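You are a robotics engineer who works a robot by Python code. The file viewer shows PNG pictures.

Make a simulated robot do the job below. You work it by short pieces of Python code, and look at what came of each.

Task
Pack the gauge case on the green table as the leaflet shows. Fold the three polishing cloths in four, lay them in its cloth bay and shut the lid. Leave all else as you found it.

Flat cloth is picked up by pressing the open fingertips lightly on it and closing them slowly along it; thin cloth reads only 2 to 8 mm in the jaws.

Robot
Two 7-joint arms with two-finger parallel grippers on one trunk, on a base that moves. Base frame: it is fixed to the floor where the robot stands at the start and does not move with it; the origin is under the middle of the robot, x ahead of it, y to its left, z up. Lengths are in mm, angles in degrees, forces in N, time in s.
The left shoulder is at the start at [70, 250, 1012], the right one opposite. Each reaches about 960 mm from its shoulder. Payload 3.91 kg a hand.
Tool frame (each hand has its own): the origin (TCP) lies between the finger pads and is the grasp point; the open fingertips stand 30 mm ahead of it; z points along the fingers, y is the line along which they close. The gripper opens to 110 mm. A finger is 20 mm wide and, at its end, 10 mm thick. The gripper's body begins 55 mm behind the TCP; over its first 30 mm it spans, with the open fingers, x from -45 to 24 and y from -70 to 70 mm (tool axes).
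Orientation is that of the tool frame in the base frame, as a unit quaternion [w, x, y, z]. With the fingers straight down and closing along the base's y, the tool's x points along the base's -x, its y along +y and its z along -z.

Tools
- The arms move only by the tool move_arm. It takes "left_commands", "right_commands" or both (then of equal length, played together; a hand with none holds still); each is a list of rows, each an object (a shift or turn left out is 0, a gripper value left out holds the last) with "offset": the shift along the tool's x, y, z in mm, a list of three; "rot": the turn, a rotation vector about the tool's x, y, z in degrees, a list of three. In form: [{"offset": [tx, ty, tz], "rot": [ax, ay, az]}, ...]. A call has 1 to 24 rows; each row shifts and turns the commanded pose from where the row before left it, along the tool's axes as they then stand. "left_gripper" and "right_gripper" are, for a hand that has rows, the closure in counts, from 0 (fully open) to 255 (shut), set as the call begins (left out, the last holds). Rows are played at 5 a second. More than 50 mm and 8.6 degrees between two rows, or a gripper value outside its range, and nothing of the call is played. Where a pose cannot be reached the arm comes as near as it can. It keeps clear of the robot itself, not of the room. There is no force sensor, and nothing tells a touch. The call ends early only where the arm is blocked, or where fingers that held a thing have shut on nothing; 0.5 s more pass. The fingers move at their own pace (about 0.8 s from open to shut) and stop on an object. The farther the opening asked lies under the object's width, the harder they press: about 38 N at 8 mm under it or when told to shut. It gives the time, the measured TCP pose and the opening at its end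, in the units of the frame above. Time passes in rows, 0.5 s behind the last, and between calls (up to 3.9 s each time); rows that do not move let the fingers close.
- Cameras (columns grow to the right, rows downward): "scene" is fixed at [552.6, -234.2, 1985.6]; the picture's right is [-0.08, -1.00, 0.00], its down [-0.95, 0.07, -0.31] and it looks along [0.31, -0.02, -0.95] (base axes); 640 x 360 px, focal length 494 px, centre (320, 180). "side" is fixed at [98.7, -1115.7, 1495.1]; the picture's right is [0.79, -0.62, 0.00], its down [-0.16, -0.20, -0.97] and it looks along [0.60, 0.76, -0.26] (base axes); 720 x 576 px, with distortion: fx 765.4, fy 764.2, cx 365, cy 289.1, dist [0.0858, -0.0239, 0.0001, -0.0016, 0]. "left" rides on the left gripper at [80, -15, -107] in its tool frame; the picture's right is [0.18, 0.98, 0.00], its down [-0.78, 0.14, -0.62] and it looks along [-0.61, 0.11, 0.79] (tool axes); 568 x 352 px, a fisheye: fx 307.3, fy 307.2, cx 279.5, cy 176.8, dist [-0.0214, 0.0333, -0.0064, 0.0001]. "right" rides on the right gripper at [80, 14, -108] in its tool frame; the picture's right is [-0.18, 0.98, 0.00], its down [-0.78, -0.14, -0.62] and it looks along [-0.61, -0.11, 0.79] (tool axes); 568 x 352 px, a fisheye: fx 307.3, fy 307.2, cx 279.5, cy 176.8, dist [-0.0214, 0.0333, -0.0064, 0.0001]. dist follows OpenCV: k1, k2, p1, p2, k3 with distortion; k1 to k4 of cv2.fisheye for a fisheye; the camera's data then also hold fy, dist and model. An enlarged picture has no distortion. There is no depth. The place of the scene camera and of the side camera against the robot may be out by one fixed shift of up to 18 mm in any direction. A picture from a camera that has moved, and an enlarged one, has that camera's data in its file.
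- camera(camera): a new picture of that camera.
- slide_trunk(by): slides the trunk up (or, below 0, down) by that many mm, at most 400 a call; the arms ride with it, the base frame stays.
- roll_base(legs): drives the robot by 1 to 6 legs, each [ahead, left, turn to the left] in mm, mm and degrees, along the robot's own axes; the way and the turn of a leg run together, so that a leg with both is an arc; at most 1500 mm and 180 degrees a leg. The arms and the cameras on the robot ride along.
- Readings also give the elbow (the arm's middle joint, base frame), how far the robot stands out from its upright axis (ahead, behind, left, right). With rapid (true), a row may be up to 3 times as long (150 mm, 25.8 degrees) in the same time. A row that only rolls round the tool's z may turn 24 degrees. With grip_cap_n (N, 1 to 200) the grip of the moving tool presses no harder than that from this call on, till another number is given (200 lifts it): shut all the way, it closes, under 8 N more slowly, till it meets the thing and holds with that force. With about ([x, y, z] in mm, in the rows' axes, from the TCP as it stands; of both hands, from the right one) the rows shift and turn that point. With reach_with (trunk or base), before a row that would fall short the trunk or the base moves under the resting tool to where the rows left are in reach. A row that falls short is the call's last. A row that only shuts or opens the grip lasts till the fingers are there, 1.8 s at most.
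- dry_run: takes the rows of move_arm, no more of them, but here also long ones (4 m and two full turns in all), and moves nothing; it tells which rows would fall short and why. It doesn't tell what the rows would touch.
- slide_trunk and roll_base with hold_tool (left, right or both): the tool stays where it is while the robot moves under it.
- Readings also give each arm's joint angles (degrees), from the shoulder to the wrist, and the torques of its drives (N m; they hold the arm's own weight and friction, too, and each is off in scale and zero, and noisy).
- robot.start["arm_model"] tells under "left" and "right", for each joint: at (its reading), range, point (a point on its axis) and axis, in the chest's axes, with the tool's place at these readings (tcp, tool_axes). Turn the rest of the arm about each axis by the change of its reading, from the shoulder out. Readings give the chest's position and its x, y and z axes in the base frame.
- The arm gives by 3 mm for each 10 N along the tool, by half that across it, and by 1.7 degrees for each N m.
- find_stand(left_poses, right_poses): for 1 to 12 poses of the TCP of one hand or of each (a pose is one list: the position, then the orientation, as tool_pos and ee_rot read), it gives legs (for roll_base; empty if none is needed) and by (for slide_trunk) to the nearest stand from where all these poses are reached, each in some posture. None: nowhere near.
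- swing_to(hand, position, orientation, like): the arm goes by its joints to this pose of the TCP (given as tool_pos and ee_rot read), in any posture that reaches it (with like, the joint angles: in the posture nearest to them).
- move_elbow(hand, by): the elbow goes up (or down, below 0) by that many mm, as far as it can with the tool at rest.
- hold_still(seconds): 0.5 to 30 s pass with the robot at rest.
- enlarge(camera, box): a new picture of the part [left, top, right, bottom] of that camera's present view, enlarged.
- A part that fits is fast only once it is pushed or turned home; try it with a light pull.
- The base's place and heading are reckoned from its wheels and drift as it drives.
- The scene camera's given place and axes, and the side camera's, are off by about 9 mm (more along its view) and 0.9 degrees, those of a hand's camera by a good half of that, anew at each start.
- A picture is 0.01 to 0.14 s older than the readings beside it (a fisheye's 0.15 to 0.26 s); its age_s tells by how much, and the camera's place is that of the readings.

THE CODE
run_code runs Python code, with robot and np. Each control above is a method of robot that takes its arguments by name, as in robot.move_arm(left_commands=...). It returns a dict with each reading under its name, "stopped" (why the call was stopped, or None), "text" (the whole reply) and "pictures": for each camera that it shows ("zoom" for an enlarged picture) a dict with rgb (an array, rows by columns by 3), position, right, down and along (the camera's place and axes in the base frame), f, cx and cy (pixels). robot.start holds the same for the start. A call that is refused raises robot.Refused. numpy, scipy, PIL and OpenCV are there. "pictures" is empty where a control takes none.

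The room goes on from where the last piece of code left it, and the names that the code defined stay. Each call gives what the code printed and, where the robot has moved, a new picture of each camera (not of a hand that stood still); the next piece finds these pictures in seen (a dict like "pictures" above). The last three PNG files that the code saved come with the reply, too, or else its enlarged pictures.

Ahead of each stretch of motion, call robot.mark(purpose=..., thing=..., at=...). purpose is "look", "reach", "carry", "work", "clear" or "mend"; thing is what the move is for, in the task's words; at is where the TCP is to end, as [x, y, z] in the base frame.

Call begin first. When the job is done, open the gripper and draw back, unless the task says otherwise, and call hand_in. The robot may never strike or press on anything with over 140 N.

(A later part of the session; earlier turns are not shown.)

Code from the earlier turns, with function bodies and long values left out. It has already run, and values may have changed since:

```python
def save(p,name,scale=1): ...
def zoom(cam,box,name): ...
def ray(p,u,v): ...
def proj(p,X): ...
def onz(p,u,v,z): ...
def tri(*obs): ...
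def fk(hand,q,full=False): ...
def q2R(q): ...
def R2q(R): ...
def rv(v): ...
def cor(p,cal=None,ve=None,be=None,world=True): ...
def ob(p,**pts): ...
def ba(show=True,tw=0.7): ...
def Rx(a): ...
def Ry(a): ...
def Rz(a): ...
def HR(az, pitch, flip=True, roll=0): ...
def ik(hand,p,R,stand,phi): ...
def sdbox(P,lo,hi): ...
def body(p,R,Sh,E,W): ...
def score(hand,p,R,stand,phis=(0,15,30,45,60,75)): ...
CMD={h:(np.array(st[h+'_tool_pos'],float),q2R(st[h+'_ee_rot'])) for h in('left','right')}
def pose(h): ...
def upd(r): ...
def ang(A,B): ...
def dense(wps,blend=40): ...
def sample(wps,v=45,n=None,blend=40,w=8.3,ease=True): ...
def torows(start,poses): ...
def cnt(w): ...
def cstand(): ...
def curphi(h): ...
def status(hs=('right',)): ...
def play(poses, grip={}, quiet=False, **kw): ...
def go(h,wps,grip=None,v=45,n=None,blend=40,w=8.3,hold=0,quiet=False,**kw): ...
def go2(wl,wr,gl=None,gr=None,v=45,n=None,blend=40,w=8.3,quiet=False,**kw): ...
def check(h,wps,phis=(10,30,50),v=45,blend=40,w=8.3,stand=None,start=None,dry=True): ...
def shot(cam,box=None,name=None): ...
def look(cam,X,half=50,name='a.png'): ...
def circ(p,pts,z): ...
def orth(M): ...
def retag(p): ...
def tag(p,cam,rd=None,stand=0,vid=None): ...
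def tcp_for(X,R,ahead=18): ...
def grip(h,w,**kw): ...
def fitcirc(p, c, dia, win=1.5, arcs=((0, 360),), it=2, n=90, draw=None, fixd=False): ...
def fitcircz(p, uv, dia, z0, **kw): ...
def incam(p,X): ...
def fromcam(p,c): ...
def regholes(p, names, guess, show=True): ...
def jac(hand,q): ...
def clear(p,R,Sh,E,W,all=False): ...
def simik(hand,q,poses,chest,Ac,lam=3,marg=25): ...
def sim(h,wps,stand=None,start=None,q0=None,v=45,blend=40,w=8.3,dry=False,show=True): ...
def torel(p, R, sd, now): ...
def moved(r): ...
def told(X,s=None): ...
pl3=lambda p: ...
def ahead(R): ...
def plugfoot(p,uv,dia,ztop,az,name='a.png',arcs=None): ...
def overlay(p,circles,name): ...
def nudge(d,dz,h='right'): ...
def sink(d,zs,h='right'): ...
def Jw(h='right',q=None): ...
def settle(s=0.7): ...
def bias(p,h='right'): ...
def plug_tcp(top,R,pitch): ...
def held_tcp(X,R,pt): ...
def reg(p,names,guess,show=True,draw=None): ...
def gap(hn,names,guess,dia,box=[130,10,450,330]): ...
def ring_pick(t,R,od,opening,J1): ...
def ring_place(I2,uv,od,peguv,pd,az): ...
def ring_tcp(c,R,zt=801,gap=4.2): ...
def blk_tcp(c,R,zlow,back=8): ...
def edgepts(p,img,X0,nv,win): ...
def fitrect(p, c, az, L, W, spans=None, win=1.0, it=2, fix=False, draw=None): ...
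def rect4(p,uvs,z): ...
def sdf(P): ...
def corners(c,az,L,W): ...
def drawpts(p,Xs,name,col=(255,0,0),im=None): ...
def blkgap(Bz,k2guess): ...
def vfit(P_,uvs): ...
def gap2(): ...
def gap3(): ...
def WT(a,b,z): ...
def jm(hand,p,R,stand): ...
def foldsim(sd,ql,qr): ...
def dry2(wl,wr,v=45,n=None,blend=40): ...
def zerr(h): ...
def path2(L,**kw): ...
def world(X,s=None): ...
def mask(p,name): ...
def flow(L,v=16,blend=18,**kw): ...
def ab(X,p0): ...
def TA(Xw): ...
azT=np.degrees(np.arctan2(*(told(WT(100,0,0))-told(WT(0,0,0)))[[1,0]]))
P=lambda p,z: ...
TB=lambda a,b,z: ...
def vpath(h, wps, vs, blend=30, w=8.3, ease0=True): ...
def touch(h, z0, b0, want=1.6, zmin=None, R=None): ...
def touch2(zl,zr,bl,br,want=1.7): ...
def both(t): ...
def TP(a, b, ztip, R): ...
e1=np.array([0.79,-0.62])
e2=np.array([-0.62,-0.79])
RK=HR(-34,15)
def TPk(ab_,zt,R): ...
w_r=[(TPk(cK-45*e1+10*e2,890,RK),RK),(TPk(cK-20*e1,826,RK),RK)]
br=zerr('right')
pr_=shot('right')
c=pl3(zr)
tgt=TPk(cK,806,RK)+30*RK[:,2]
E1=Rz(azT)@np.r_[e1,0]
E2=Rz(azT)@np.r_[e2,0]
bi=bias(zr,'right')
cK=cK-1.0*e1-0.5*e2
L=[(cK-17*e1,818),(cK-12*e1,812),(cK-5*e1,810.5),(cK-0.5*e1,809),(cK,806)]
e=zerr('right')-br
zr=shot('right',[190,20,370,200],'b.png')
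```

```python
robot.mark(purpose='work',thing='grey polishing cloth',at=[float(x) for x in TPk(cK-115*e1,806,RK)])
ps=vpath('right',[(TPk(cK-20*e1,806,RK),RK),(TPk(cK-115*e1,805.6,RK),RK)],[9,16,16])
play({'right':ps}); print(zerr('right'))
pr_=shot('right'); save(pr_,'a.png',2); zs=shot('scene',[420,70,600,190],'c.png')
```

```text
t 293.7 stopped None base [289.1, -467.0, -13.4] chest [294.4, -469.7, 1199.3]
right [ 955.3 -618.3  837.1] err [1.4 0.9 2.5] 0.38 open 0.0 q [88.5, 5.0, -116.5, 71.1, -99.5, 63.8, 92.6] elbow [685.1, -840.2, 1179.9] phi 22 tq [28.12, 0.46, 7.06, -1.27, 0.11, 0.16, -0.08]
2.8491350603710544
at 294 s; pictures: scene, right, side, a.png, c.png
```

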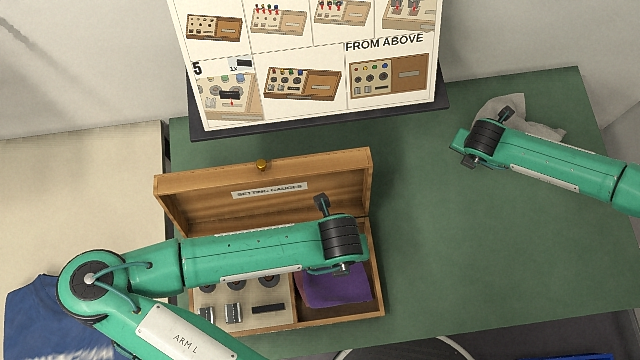

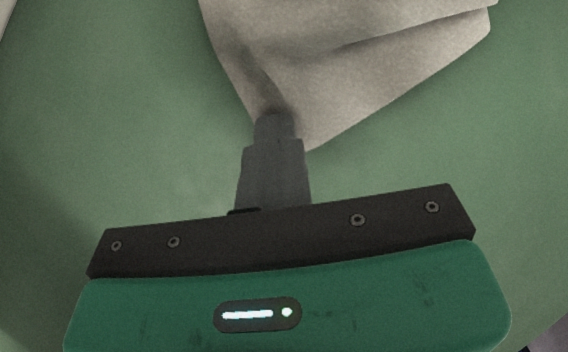

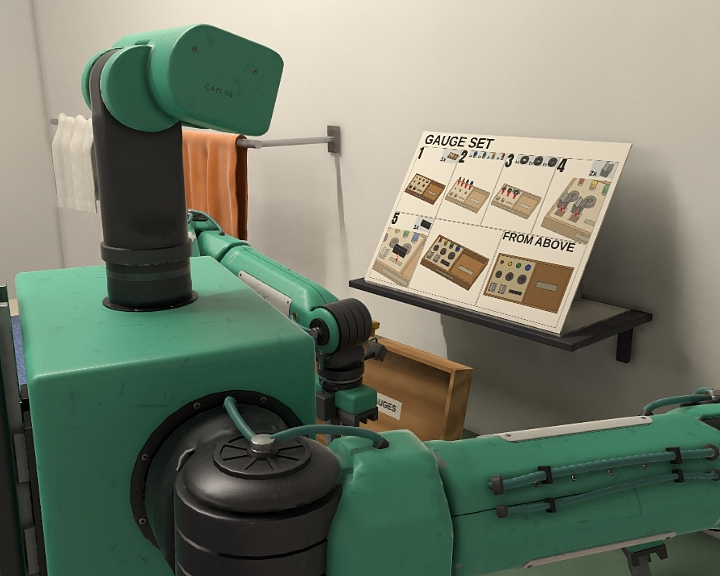

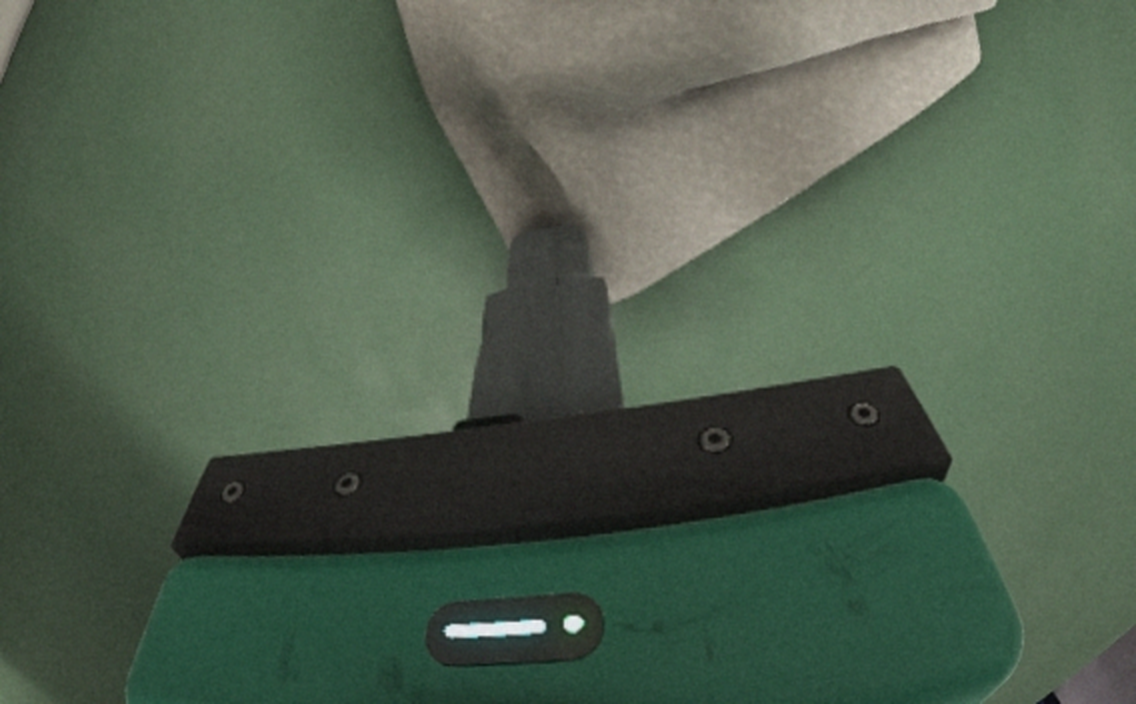

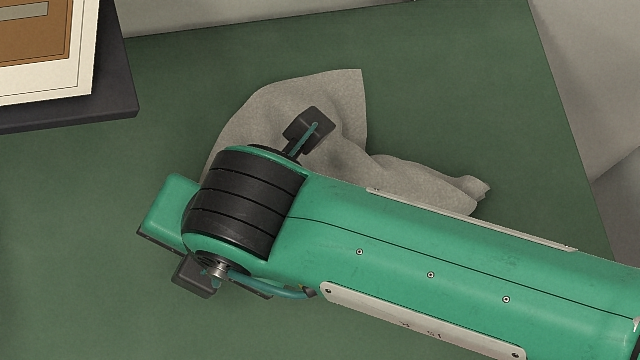

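```python
c0=cK-115*e1; print(c0)
cE=np.array([222,-668.])
robot.mark(purpose='work',thing='grey polishing cloth',at=[float(x) for x in TPk(cE,805.6,RK)])
ps=vpath('right',[(TPk(c0+[-22,6],805.6,RK),RK),(TPk(cE+[15,-1],805.3,RK),RK),(TPk(cE,805.3,RK),RK)],[12,18,18,9])
play({'right':ps}); print(zerr('right'))
pr_=shot('right'); save(pr_,'a.png',2); zs=shot('scene',[400,90,620,230],'c.png')
```

```text
[ 351.4 -699.6]
t 295.9 stopped None base [289.1, -467.0, -13.4] chest [294.3, -469.9, 1199.4]
right [ 823.6 -595.6  836.3] err [1.1 1.6 2. ] 0.3 open 0.0 q [92.0, 10.1, -119.7, 98.1, -108.4, 66.2, 115.8] elbow [674.0, -873.9, 1204.0] phi 23 tq [25.93, 1.31, 7.31, -0.06, 0.02, 0.18, -0.08]
2.3008984398552457
at 296 s; pictures: scene, right, side, a.png, c.png
```

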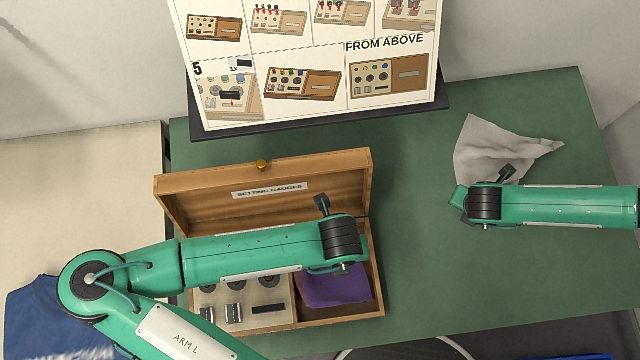

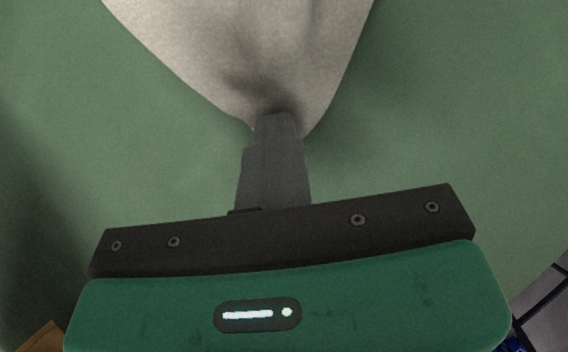

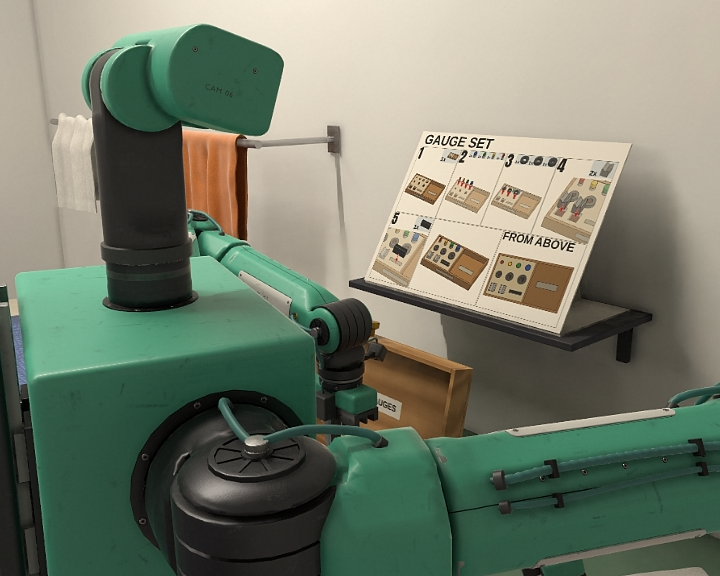

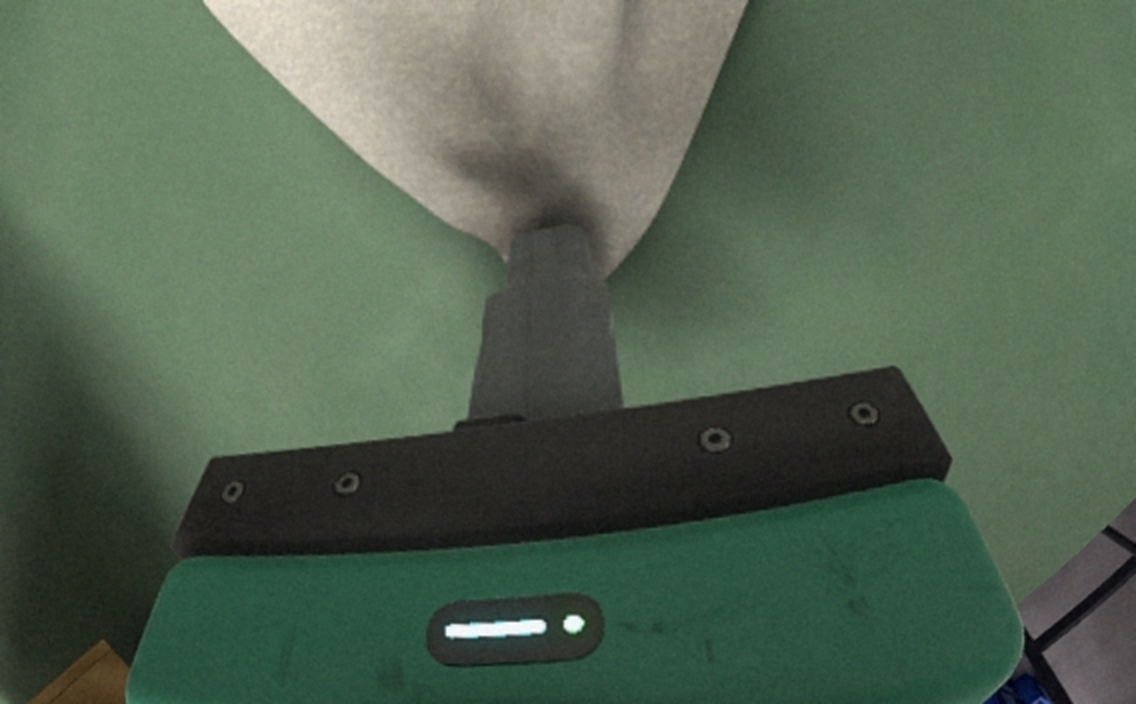

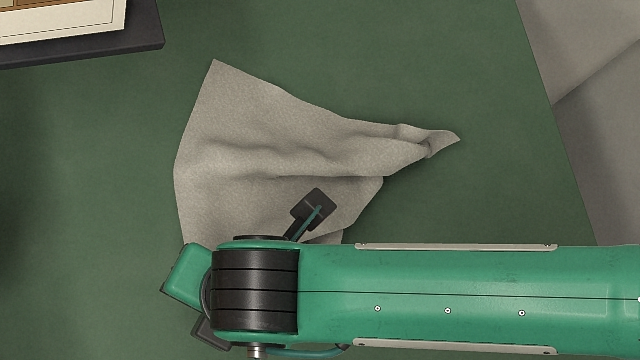

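```python
RK2=HR(-15,15)
w_r=[(TPk(cE+[-8,0],835,RK),RK),(TPk([150,-780],890,RK2),RK2)]
robot.mark(purpose='clear',thing='grey polishing cloth',at=[float(x) for x in w_r[-1][0]])
sim('right',w_r)
go('right',w_r,blend=20); settle(0.5)
pr_=shot('right'); save(pr_,'a.png',2); zs=shot('scene',[410,100,610,230],'c.png')
```

```text
right rows 5 err 0.0 jmargin [66. 35. 24. 24. 55. 48. 56.] end q [ 104.   33. -123.  120. -109.   63.   93.] elbow [  583. -1007.  1273.] 
    {}
t 297.8 stopped None base [289.1, -467.0, -13.4] chest [294.2, -470.5, 1200.4]
right [ 758.6 -715.3  918.8] err [ 0.7  1.2 -0.2] 0.14 open 0.0 q [105.0, 32.6, -123.5, 120.2, -108.7, 61.7, 94.0] elbow [581.0, -1004.0, 1278.9] phi 25 tq [24.46, -0.84, 8.2, -0.35, -0.29, 0.01, -0.01]
at 298 s; pictures: scene, right, side, a.png, c.png
```

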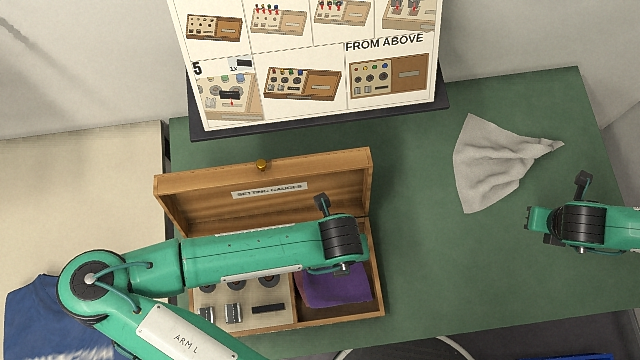

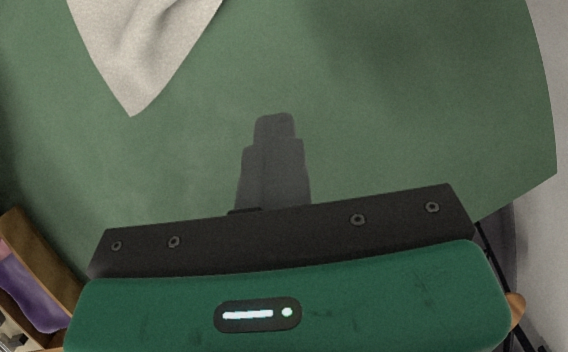

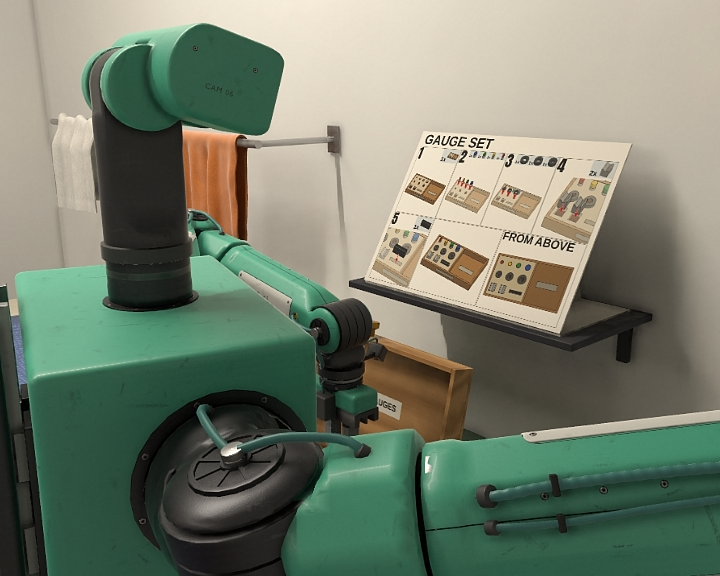

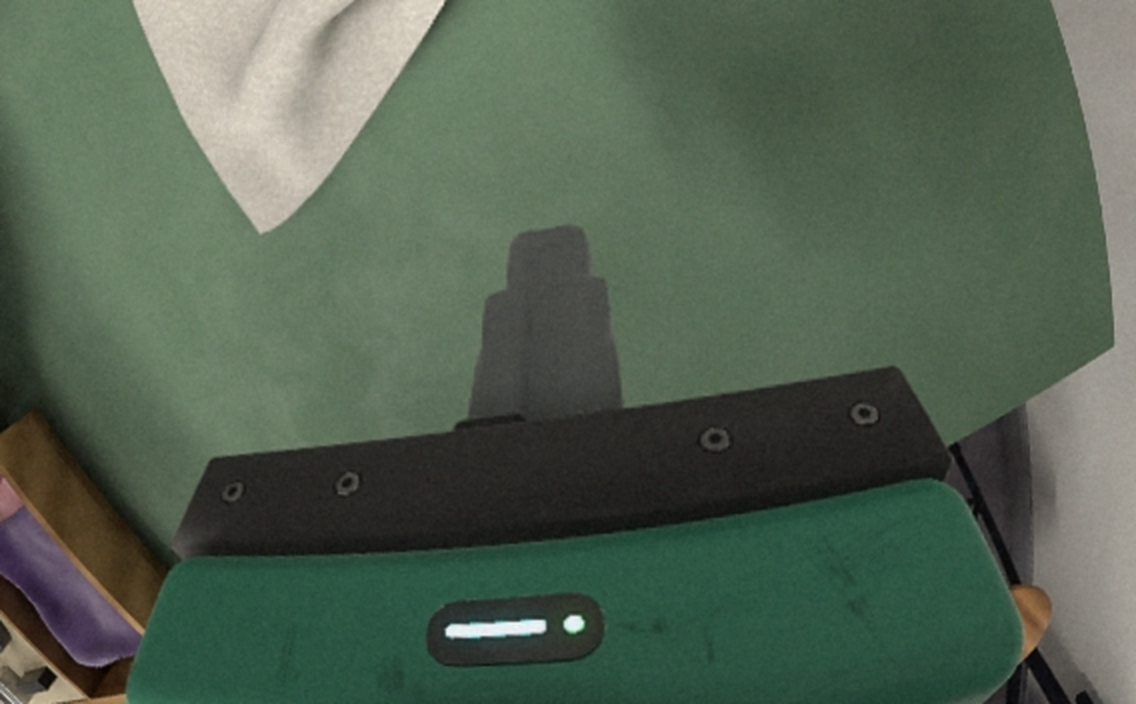

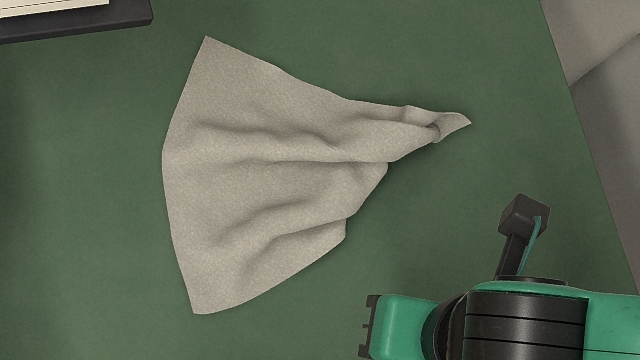

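```python
cs=cor(zs); T_=lambda u,v,z=802:TA(onz(cs,u,v,z))
K2=T_(193,312); K1=T_(206,36)
print('K2',K2,'e1',T_(184,281),T_(175,252),'e2',T_(222,311),T_(250,299))
print('K1',K1,'f1',T_(196,60),T_(186,85),'f2',T_(232,47),T_(262,60))
un=lambda v:v/np.linalg.norm(v)
e1=un(T_(177,258)-K2); f1=un(T_(188,80)-K1); print(e1,f1,np.degrees(np.arctan2(e1[1],e1[0])),np.degrees(np.arctan2(-f1[1],-f1[0])))
e2=np.array([e1[1],-e1[0]]); f2=np.array([-f1[1],f1[0]])
azL=np.degrees(np.arctan2(e1[1],e1[0]))+azT; azR=np.degrees(np.arctan2(-f1[1],-f1[0]))+azT
RL=HR(azL,0); RR=HR(azR,10)
cL=K2+24*e1+31*e2; cR=K1+18*f1+31*f2; print(cL,cR,np.linalg.norm(cL-cR))
w_l=[(TB(160,-520,975),HR(6,0)),(TPk(cL+[-8,10],880,RL),RL),(TPk(cL,820,RL),RL)]
w_r=[(TPk([330,-800],900,RR),RR),(TPk(cR+[-8,0],865,RR),RR),(TPk(cR,824,RR),RR)]
sim('left',w_l); sim('right',w_r); dry2(w_l,w_r)
for phi in (15,25,35): 
    s=ik('left',TPk(cL,799,RL),RL,cstand(),phi); print(phi,s[0].round(),s[3].round(),[c for c in clear(TPk(cL,799,RL),RL,*s[2:],True) if c[0]<80])
```

```text
K2 [ 209.3 -653.3] e1 [ 237.6 -651.7] [ 264.5 -649.7] e2 [ 206.8 -678.3] [ 214.1 -704.8]
K1 [ 465.  -723.6] f1 [ 442.5 -709. ] [ 419.3 -694.4] f2 [ 450.8 -744.8] [ 434.3 -769. ]
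[1.  0.1] [-0.8  0.5] 3.576334374997249 -32.61528699997683
[ 235.2 -682.7] [ 433.1 -740. ] 206.0601635601802
left rows 11 err 0.0 jmargin [70. 36. 35.  4. 66. 37. 68.] end q [  85.   13. -108.   87.  -94.   71.   97.] elbow [ 818. -267. 1163.] 
    {'lid': (15, 'fore', 10), 'shelf': (53, 'upper', 10), 'leaflet': (65, 'upper', 10), 'knob': (75, 'upper', 10)}
right rows 9 err 0.0 jmargin [66. 22. 25. 29. 58. 48. 81.] end q [  85.   -1. -114.   43.  -84.   65.   62.] elbow [ 697. -796. 1161.] 
    {'wall': (55, 'cam', 8)}
dry2 11 every row is in reach
15 [  86.   11. -112.   86.  -93.   67.   97.] [ 818. -275. 1165.] [(13, 'lid', 'fore'), (55, 'shelf', 'upper'), (66, 'leaflet', 'upper')]
25 [  92.    9. -121.   86.  -85.   60.   97.] [ 817. -295. 1203.] [(38, 'lid', 'fore'), (61, 'shelf', 'fore'), (73, 'leaflet', 'fore')]
35 [  97.    5. -129.   86.  -78.   53.   95.] [ 812. -318. 1239.] [(65, 'lid', 'fore'), (66, 'shelf', 'fore'), (78, 'leaflet', 'fore')]
at 298 s; pictures: scene, side
```

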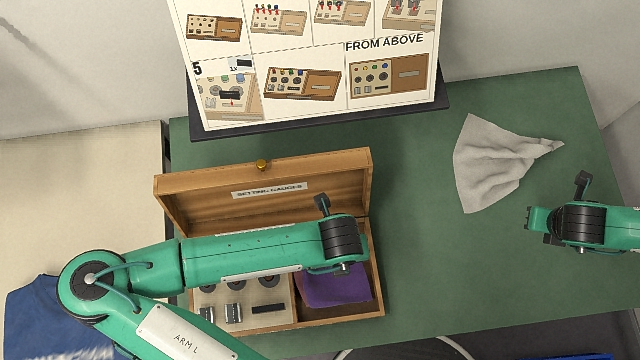

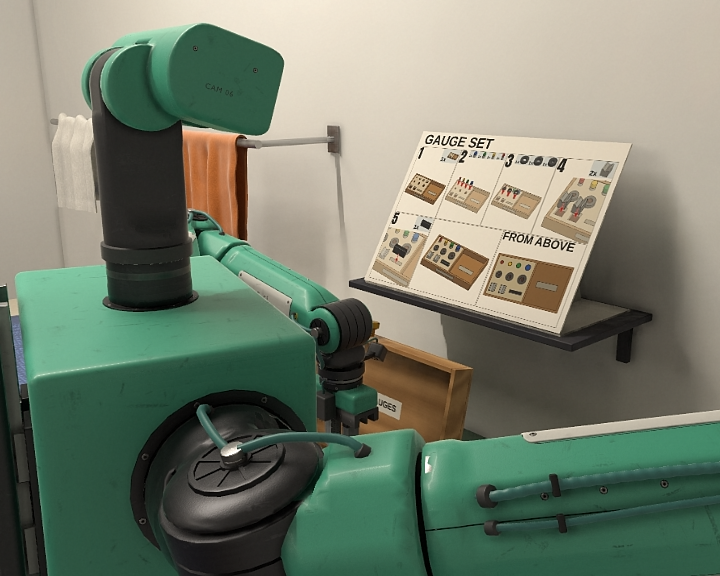

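```python
def armpts(h,p,R,phi):
    s=ik(h,p,R,cstand(),phi)
    if s is None: return None
    P_,r_,n_=body(np.array(p,float),R,*s[2:])
    ex=[p+R@np.array([0,y,z]) for y in(-35,35) for z in(25,0,-30)]
    return np.vstack([P_,ex]),np.r_[r_,[12]*6],n_+['finger']*6
def gap(pl,pr,phl=28,phr=22):
    A=armpts('left',*pl,phl); B=armpts('right',*pr,phr)
    if A is None or B is None: return None
    D=np.linalg.norm(A[0][:,None]-B[0][None],axis=2)-A[1][:,None]-B[1][None]; i,j=np.unravel_index(D.argmin(),D.shape)
    return round(D[i,j]),A[2][i],B[2][j]
print(gap((TPk(cL,799,RL),RL),(TPk(cR,805,RR),RR)))
n=11
for a,b in zip(sample([CMD['left']]+w_l,n=n),sample([CMD['right']]+w_r,n=n)): print(gap(a,b),end=' ')
RL2=HR(azL+180,0)
```

```text
(3, 'wrist', 'fore')
(267, 'grip', 'grip') (226, 'grip', 'grip') (190, 'grip', 'grip') (161, 'grip', 'grip') (142, 'grip', 'grip') (129, 'grip', 'wrist') (90, 'cam', 'wrist') (49, 'cam', 'wrist') (18, 'wrist', 'fore') (5, 'wrist', 'fore') (3, 'wrist', 'fore')
at 298 s; pictures: none, as the robot has not moved
```

```python
for pl__ in (12,18,24):
    for pr__,dz in ((10,0),(7,0)):
        RL=HR(azL,pl__); RR=HR(azR,pr__); cL=K2+30*e1+31*e2; cR=K1+17*f1+31*f2
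        a=(TPk(cL,801,RL),RL); b=(TPk(cR,806,RR),RR); s=ik('left',*a,cstand(),30)
        print(pl__,pr__,[gap(a,b,30,ph) for ph in (10,22,35)],s[0].round(),[c for c in clear(*a,*s[2:],True) if c[0]<70])
```

```text
12 10 [(16, 'wrist', 'fore'), (20, 'wrist', 'fore'), (22, 'wrist', 'fore')] [  95.    6. -125.   91.  -98.   59.  111.] [(62, 'lid', 'fore')]
12 7 [(18, 'wrist', 'fore'), (22, 'wrist', 'fore'), (24, 'wrist', 'fore')] [  95.    6. -125.   91.  -98.   59.  111.] [(62, 'lid', 'fore')]
18 10 [(28, 'wrist', 'fore'), (33, 'wrist', 'fore'), (37, 'wrist', 'fore')] [  95.    4. -126.   93. -106.   62.  118.] [(67, 'lid', 'fore'), (69, 'table', 'grip')]
18 7 [(27, 'wrist', 'fore'), (32, 'wrist', 'fore'), (35, 'wrist', 'fore')] [  95.    4. -126.   93. -106.   62.  118.] [(67, 'lid', 'fore'), (69, 'table', 'grip')]
24 10 [(39, 'wrist', 'fore'), (43, 'cam', 'fore'), (45, 'cam', 'fore')] [  94.    3. -126.   95. -113.   65.  124.] [(61, 'table', 'grip')]
24 7 [(39, 'wrist', 'fore'), (45, 'wrist', 'fore'), (49, 'wrist', 'fore')] [  94.    3. -126.   95. -113.   65.  124.] [(61, 'table', 'grip')]
at 298 s; pictures: none, as the robot has not moved
```

```python
RL=HR(azL,18); RR=HR(azR,10); cL=K2+30*e1+31*e2; cR=K1+20*f1+31*f2
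robot.mark(purpose='reach',thing='grey polishing cloth',at=[float(x) for x in TPk(cL,801,RL)])
r=robot.move_elbow(hand='left',by=100); upd(r); status(['left'])
w_l=[(TB(150,-520,975),HR(6,8)),(TPk(cL+[-14,10],880,RL),RL),(TPk(cL+[-3,0],828,RL),RL)]
w_r=[(TPk([330,-810],900,RR),RR),(TPk(cR+[-8,-4],868,RR),RR),(TPk(cR+[-2,0],832,RR),RR)]
sim('left',w_l); sim('right',w_r); t=dry2(w_l,w_r); n=11
print([gap(a,b)[0] for a,b in zip(sample([CMD['left']]+w_l,n=n),sample([CMD['right']]+w_r,n=n))])
```

```text
t 299.7 stopped None base [289.1, -467.0, -13.4] chest [294.0, -471.2, 1199.7]
left [ 707.5 -271.4  956. ] err [0.  0.2 1. ] 0.27 open 24.5 q [128.7, 62.8, -145.6, 141.5, -95.3, 64.5, 89.6] elbow [654.8, 59.0, 1308.2] phi 24 tq [13.1, -6.88, 5.97, -1.03, 0.03, -0.12, -0.08]
left rows 11 err 0.0 jmargin [55. 30. 18.  3. 57. 44. 55.] end q [  94.    7. -120.   96. -107.   68.  116.] elbow [ 816. -302. 1218.] 
    {'lid': (35, 'cam', 1), 'shelf': (81, 'upper', 10), 'leaflet': (87, 'upper', 10)}
right rows 9 err 0.0 jmargin [66. 23. 25. 28. 58. 48. 81.] end q [  86.   -0. -114.   46.  -84.   65.   63.] elbow [ 697. -802. 1168.] 
    {'wall': (59, 'cam', 8)}
dry2 11 every row is in reach
[268, 230, 197, 173, 160, 150, 110, 75, 48, 37, 35]
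at 300 s; pictures: scene, side
```

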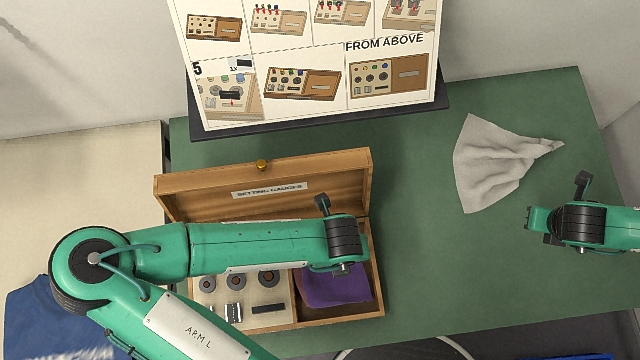

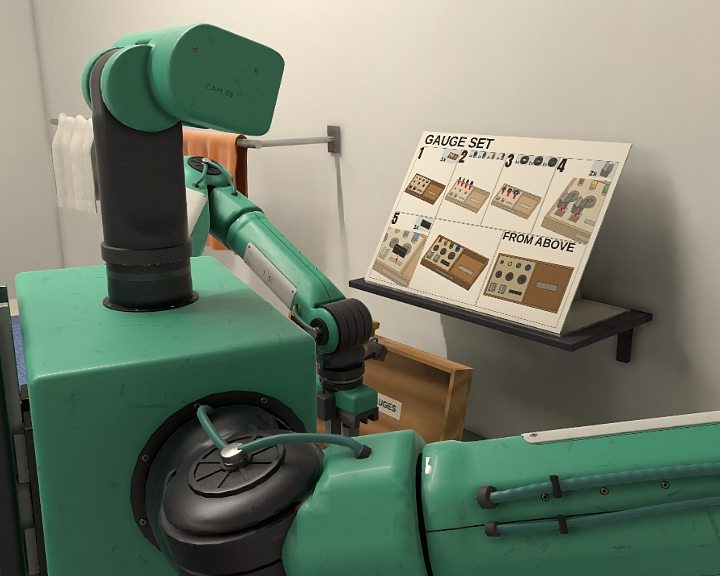

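```python
go2(w_l,w_r,gl=49,gr=49)
settle(0.5); bl=zerr('left'); br=zerr('right'); print(bl,br)
pl_=shot('left'); pr_=shot('right'); save(pl_,'a.png',2); save(pr_,'b.png',2)
```

```text
t 302.9 stopped None base [289.1, -467.0, -13.4] chest [295.8, -472.0, 1198.7]
left [ 837.9 -615.1  857.1] err [0.9 0.9 0.6] 0.37 open 49.6 q [95.3, 7.4, -120.5, 96.1, -106.3, 66.6, 116.7] elbow [812.1, -302.9, 1226.1] phi 26 tq [25.67, 2.25, 8.12, -2.02, -0.39, -0.05, -0.22]
right [1036.8 -655.6  862.7] err [ 0.3 -1.   1.2] 0.19 open 49.4 q [87.1, 0.0, -114.0, 46.8, -85.1, 65.6, 63.5] elbow [692.0, -805.0, 1170.9] phi 22 tq [34.33, 0.83, 6.58, -2.12, -0.33, -0.02, -0.04]
0.6203708771796528 1.5292039690453976
at 303 s; pictures: scene, right, left, side, a.png, b.png
```

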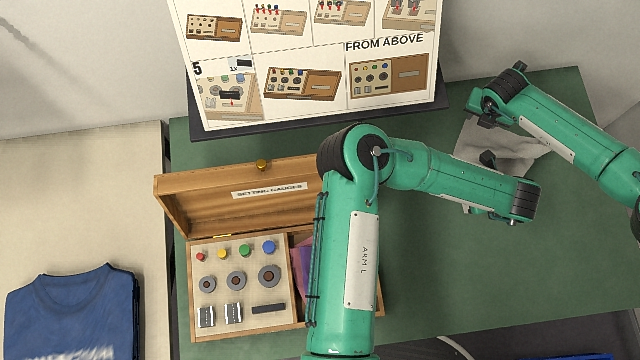

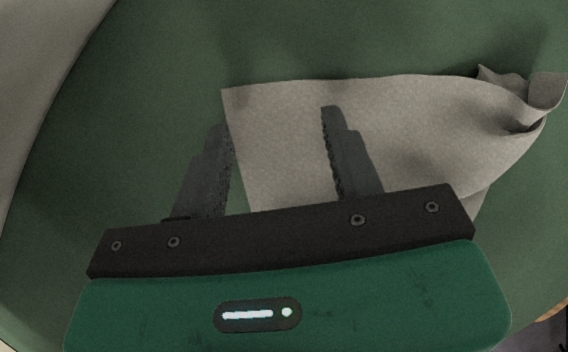

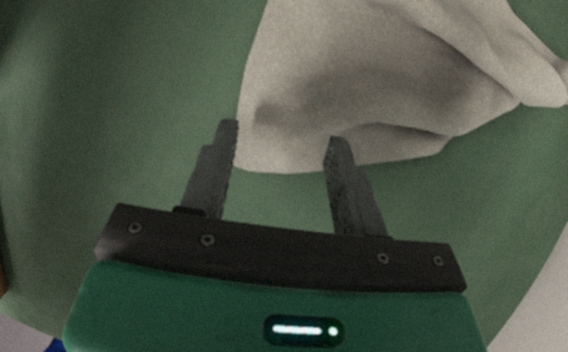

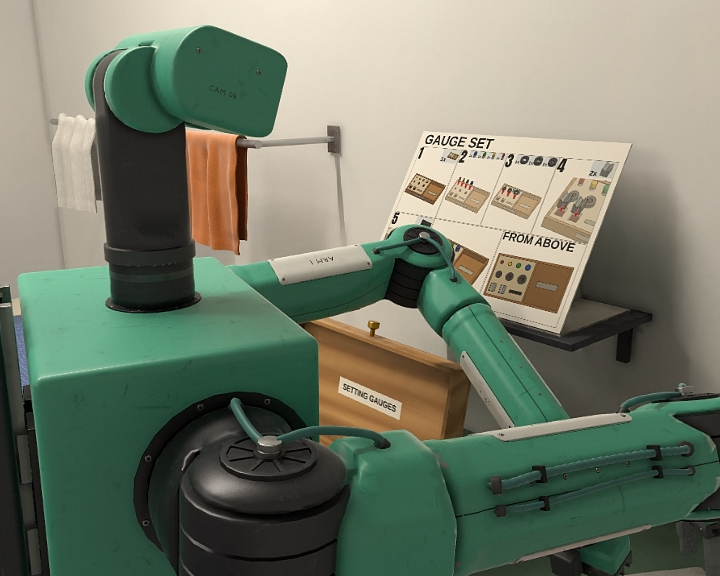

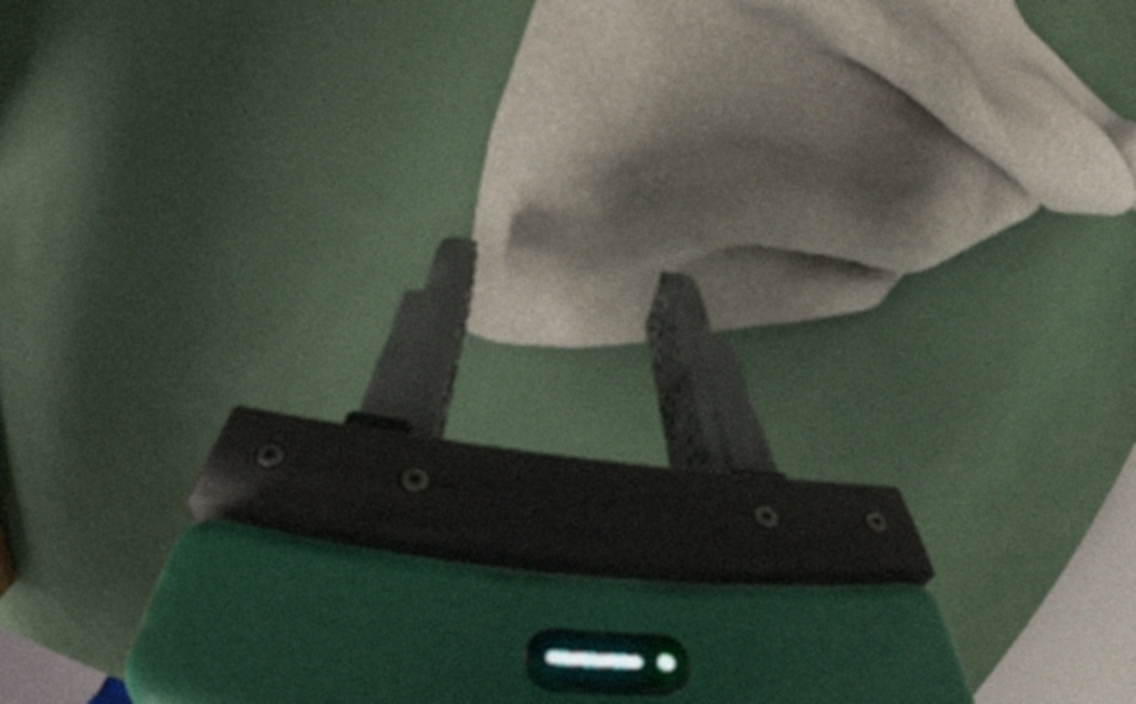

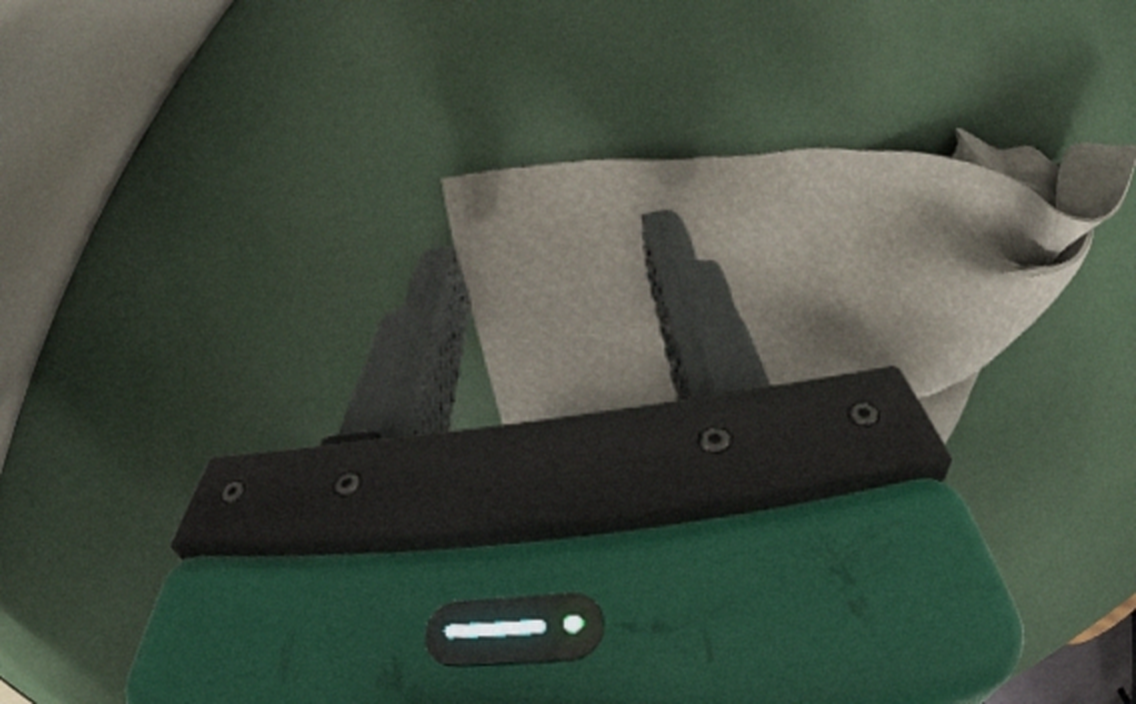

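```python
V3=lambda v:Rz(azT)@np.r_[v,0]
for nm,pic,c_,u1,u2,z,L in [('L',pl_,cL,e1,e2,798.5,[(466,331),(474,240),(490,140),(520,345),(600,345),(710,331)]),('R',pr_,cR,f1,f2,803.5,[(442,180),(456,255),(503,422),(560,163),(660,158)])]:
    t0=TB(c_[0],c_[1],0); b_=bias(pic,{'L':'left','R':'right'}[nm])
    print(nm,'bias',b_.round(1),[(round((onz(pl3(pic),u/2,v/2,z)-b_-t0)@V3(u1),1),round((onz(pl3(pic),u/2,v/2,z)-b_-t0)@V3(u2),1)) for u,v in L])
```

```text
L bias [0.6 0.4 0.7] [(np.float64(-30.5), np.float64(-26.7)), (np.float64(0.2), np.float64(-28.3)), (np.float64(32.6), np.float64(-28.3)), (np.float64(-32.6), np.float64(-8.1)), (np.float64(-28.3), np.float64(18.4)), (np.float64(-17.2), np.float64(55.3))]
R bias [ 0.5 -1.9  1.9] [(np.float64(-20.9), np.float64(-31.3)), (np.float64(4.3), np.float64(-32.7)), (np.float64(70.3), np.float64(-31.6)), (np.float64(-19.2), np.float64(5.8)), (np.float64(-16.1), np.float64(36.2))]
at 303 s; pictures: none, as the robot has not moved
```

```python
cL=cL+3.5*e2; cR=cR-0.5*f2
pL=TPk(cL,799.8,RL); pR=TPk(cR,805,RR)
zL,zR=touch2(pL[2],pR[2],bl,br,want=1.8); print(zL,zR)
pl_=shot('left'); pr_=shot('right'); save(pl_,'a.png',2); save(pr_,'b.png',2)
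```

```text
{'left': (np.float64(828.3316954888545), np.float64(1.8)), 'right': (np.float64(834.5442325903663), np.float64(1.66))}
830.1312743467689 836.2043363529971
at 305 s; pictures: scene, right, left, side, a.png, b.png
```

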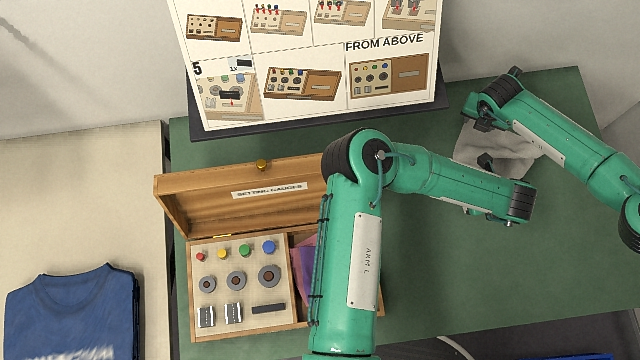

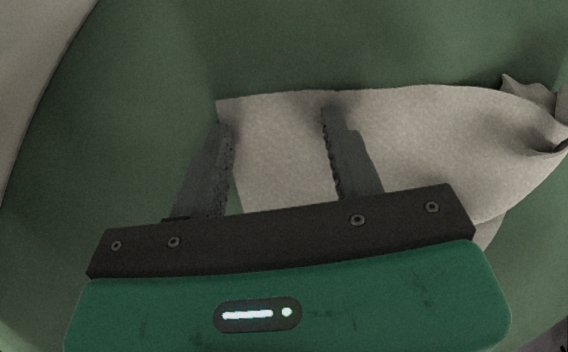

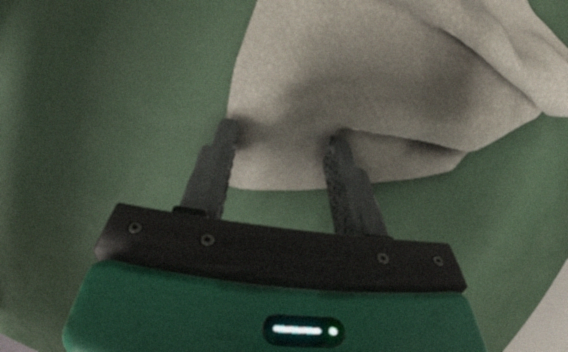

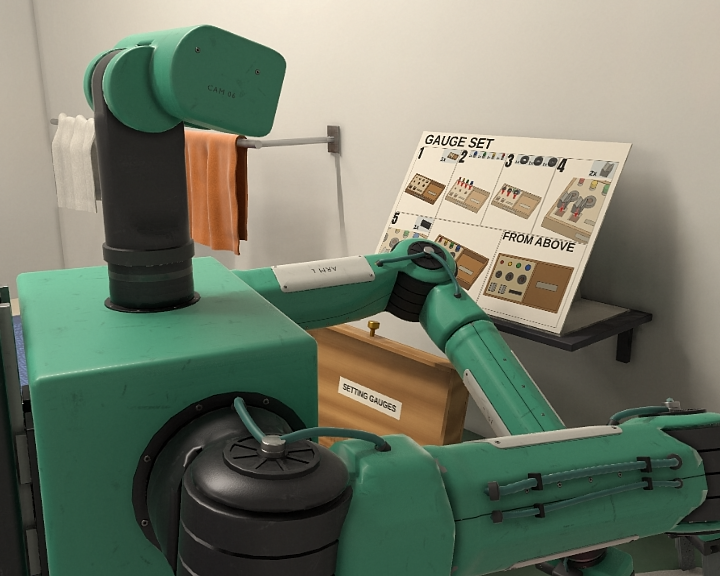

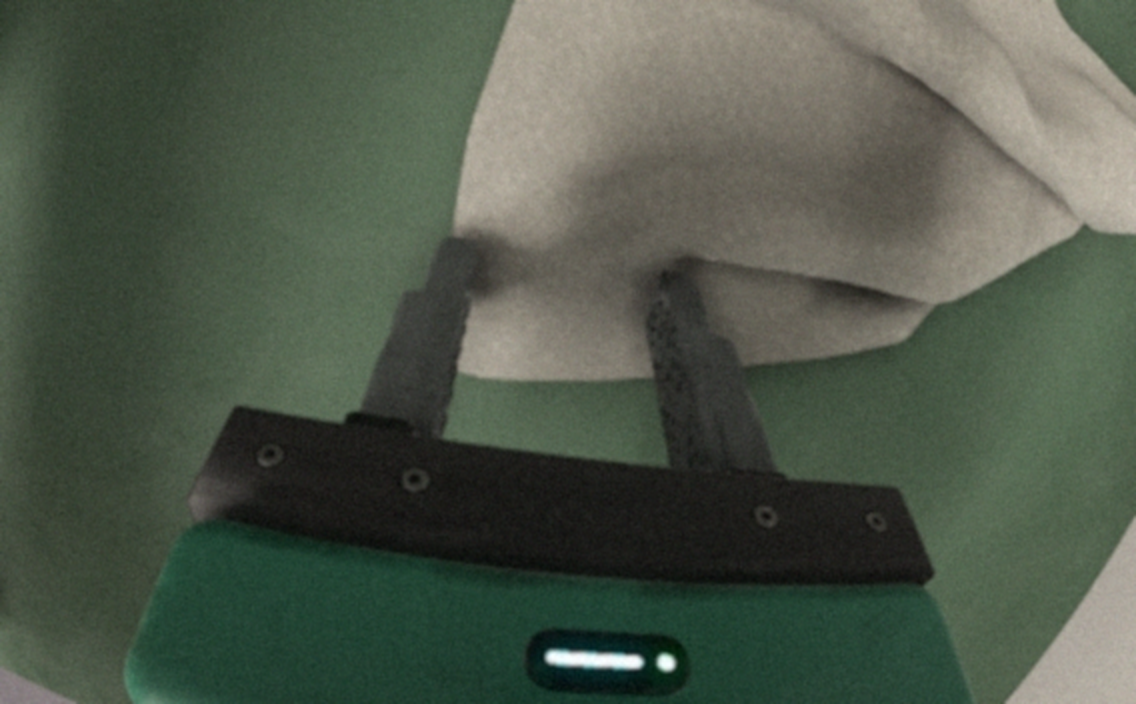

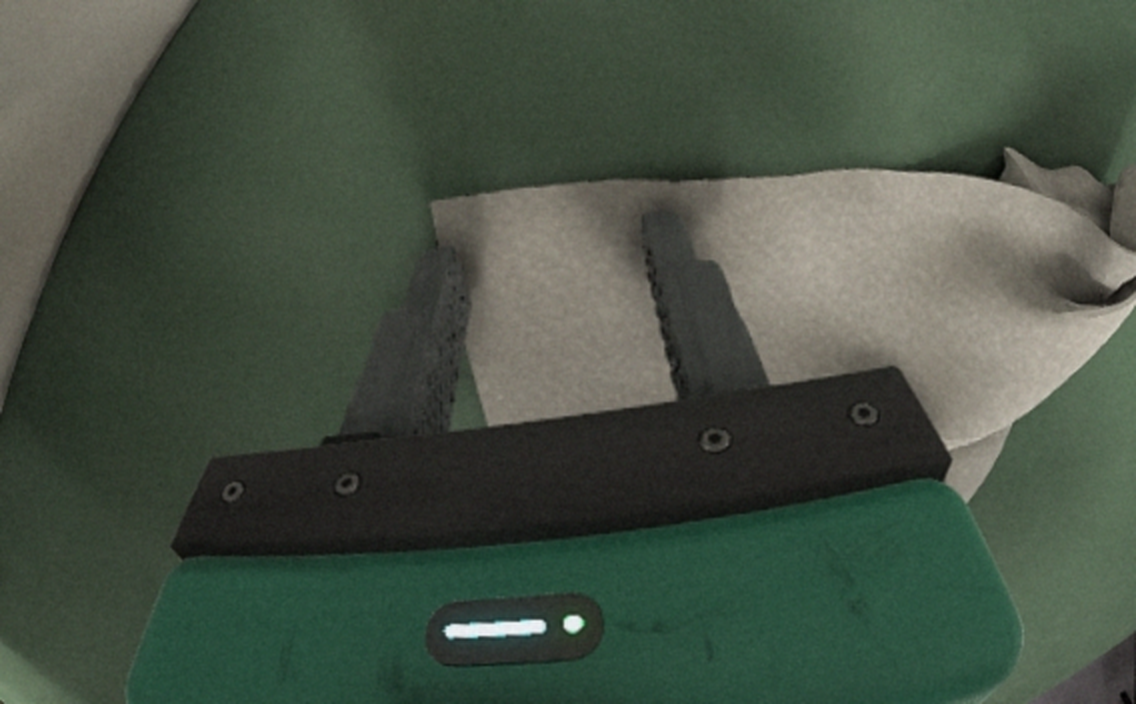

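```python
robot.mark(purpose='work',thing='grey polishing cloth',at=[float(x) for x in CMD['left'][0]])
play({h:[CMD[h]] for h in('left','right')},{'left':0,'right':0},grip_cap_n=7.5)
pl_=shot('left'); pr_=shot('right'); save(pl_,'a.png',2); save(pr_,'b.png',2)
```

```text
t 308.0 stopped None base [289.1, -467.0, -13.4] chest [294.8, -471.6, 1198.7]
left [ 841.5 -618.9  830.6] err [1.1 0.3 2.3] 0.42 open 2.5 q [92.5, 6.1, -121.7, 93.1, -108.3, 65.7, 116.7] elbow [811.1, -312.1, 1205.9] phi 25 tq [24.04, 1.12, 6.34, -1.89, -0.23, -0.1, -0.17]
right [1039.2 -654.7  837.5] err [ 0.5 -0.7  3. ] 0.5 open 2.9 q [84.4, -1.4, -114.1, 43.2, -85.6, 64.0, 62.1] elbow [692.0, -794.9, 1152.0] phi 21 tq [31.56, 0.67, 5.38, -1.81, -0.15, 0.0, -0.01]
at 308 s; pictures: scene, right, left, side, a.png, b.png
```

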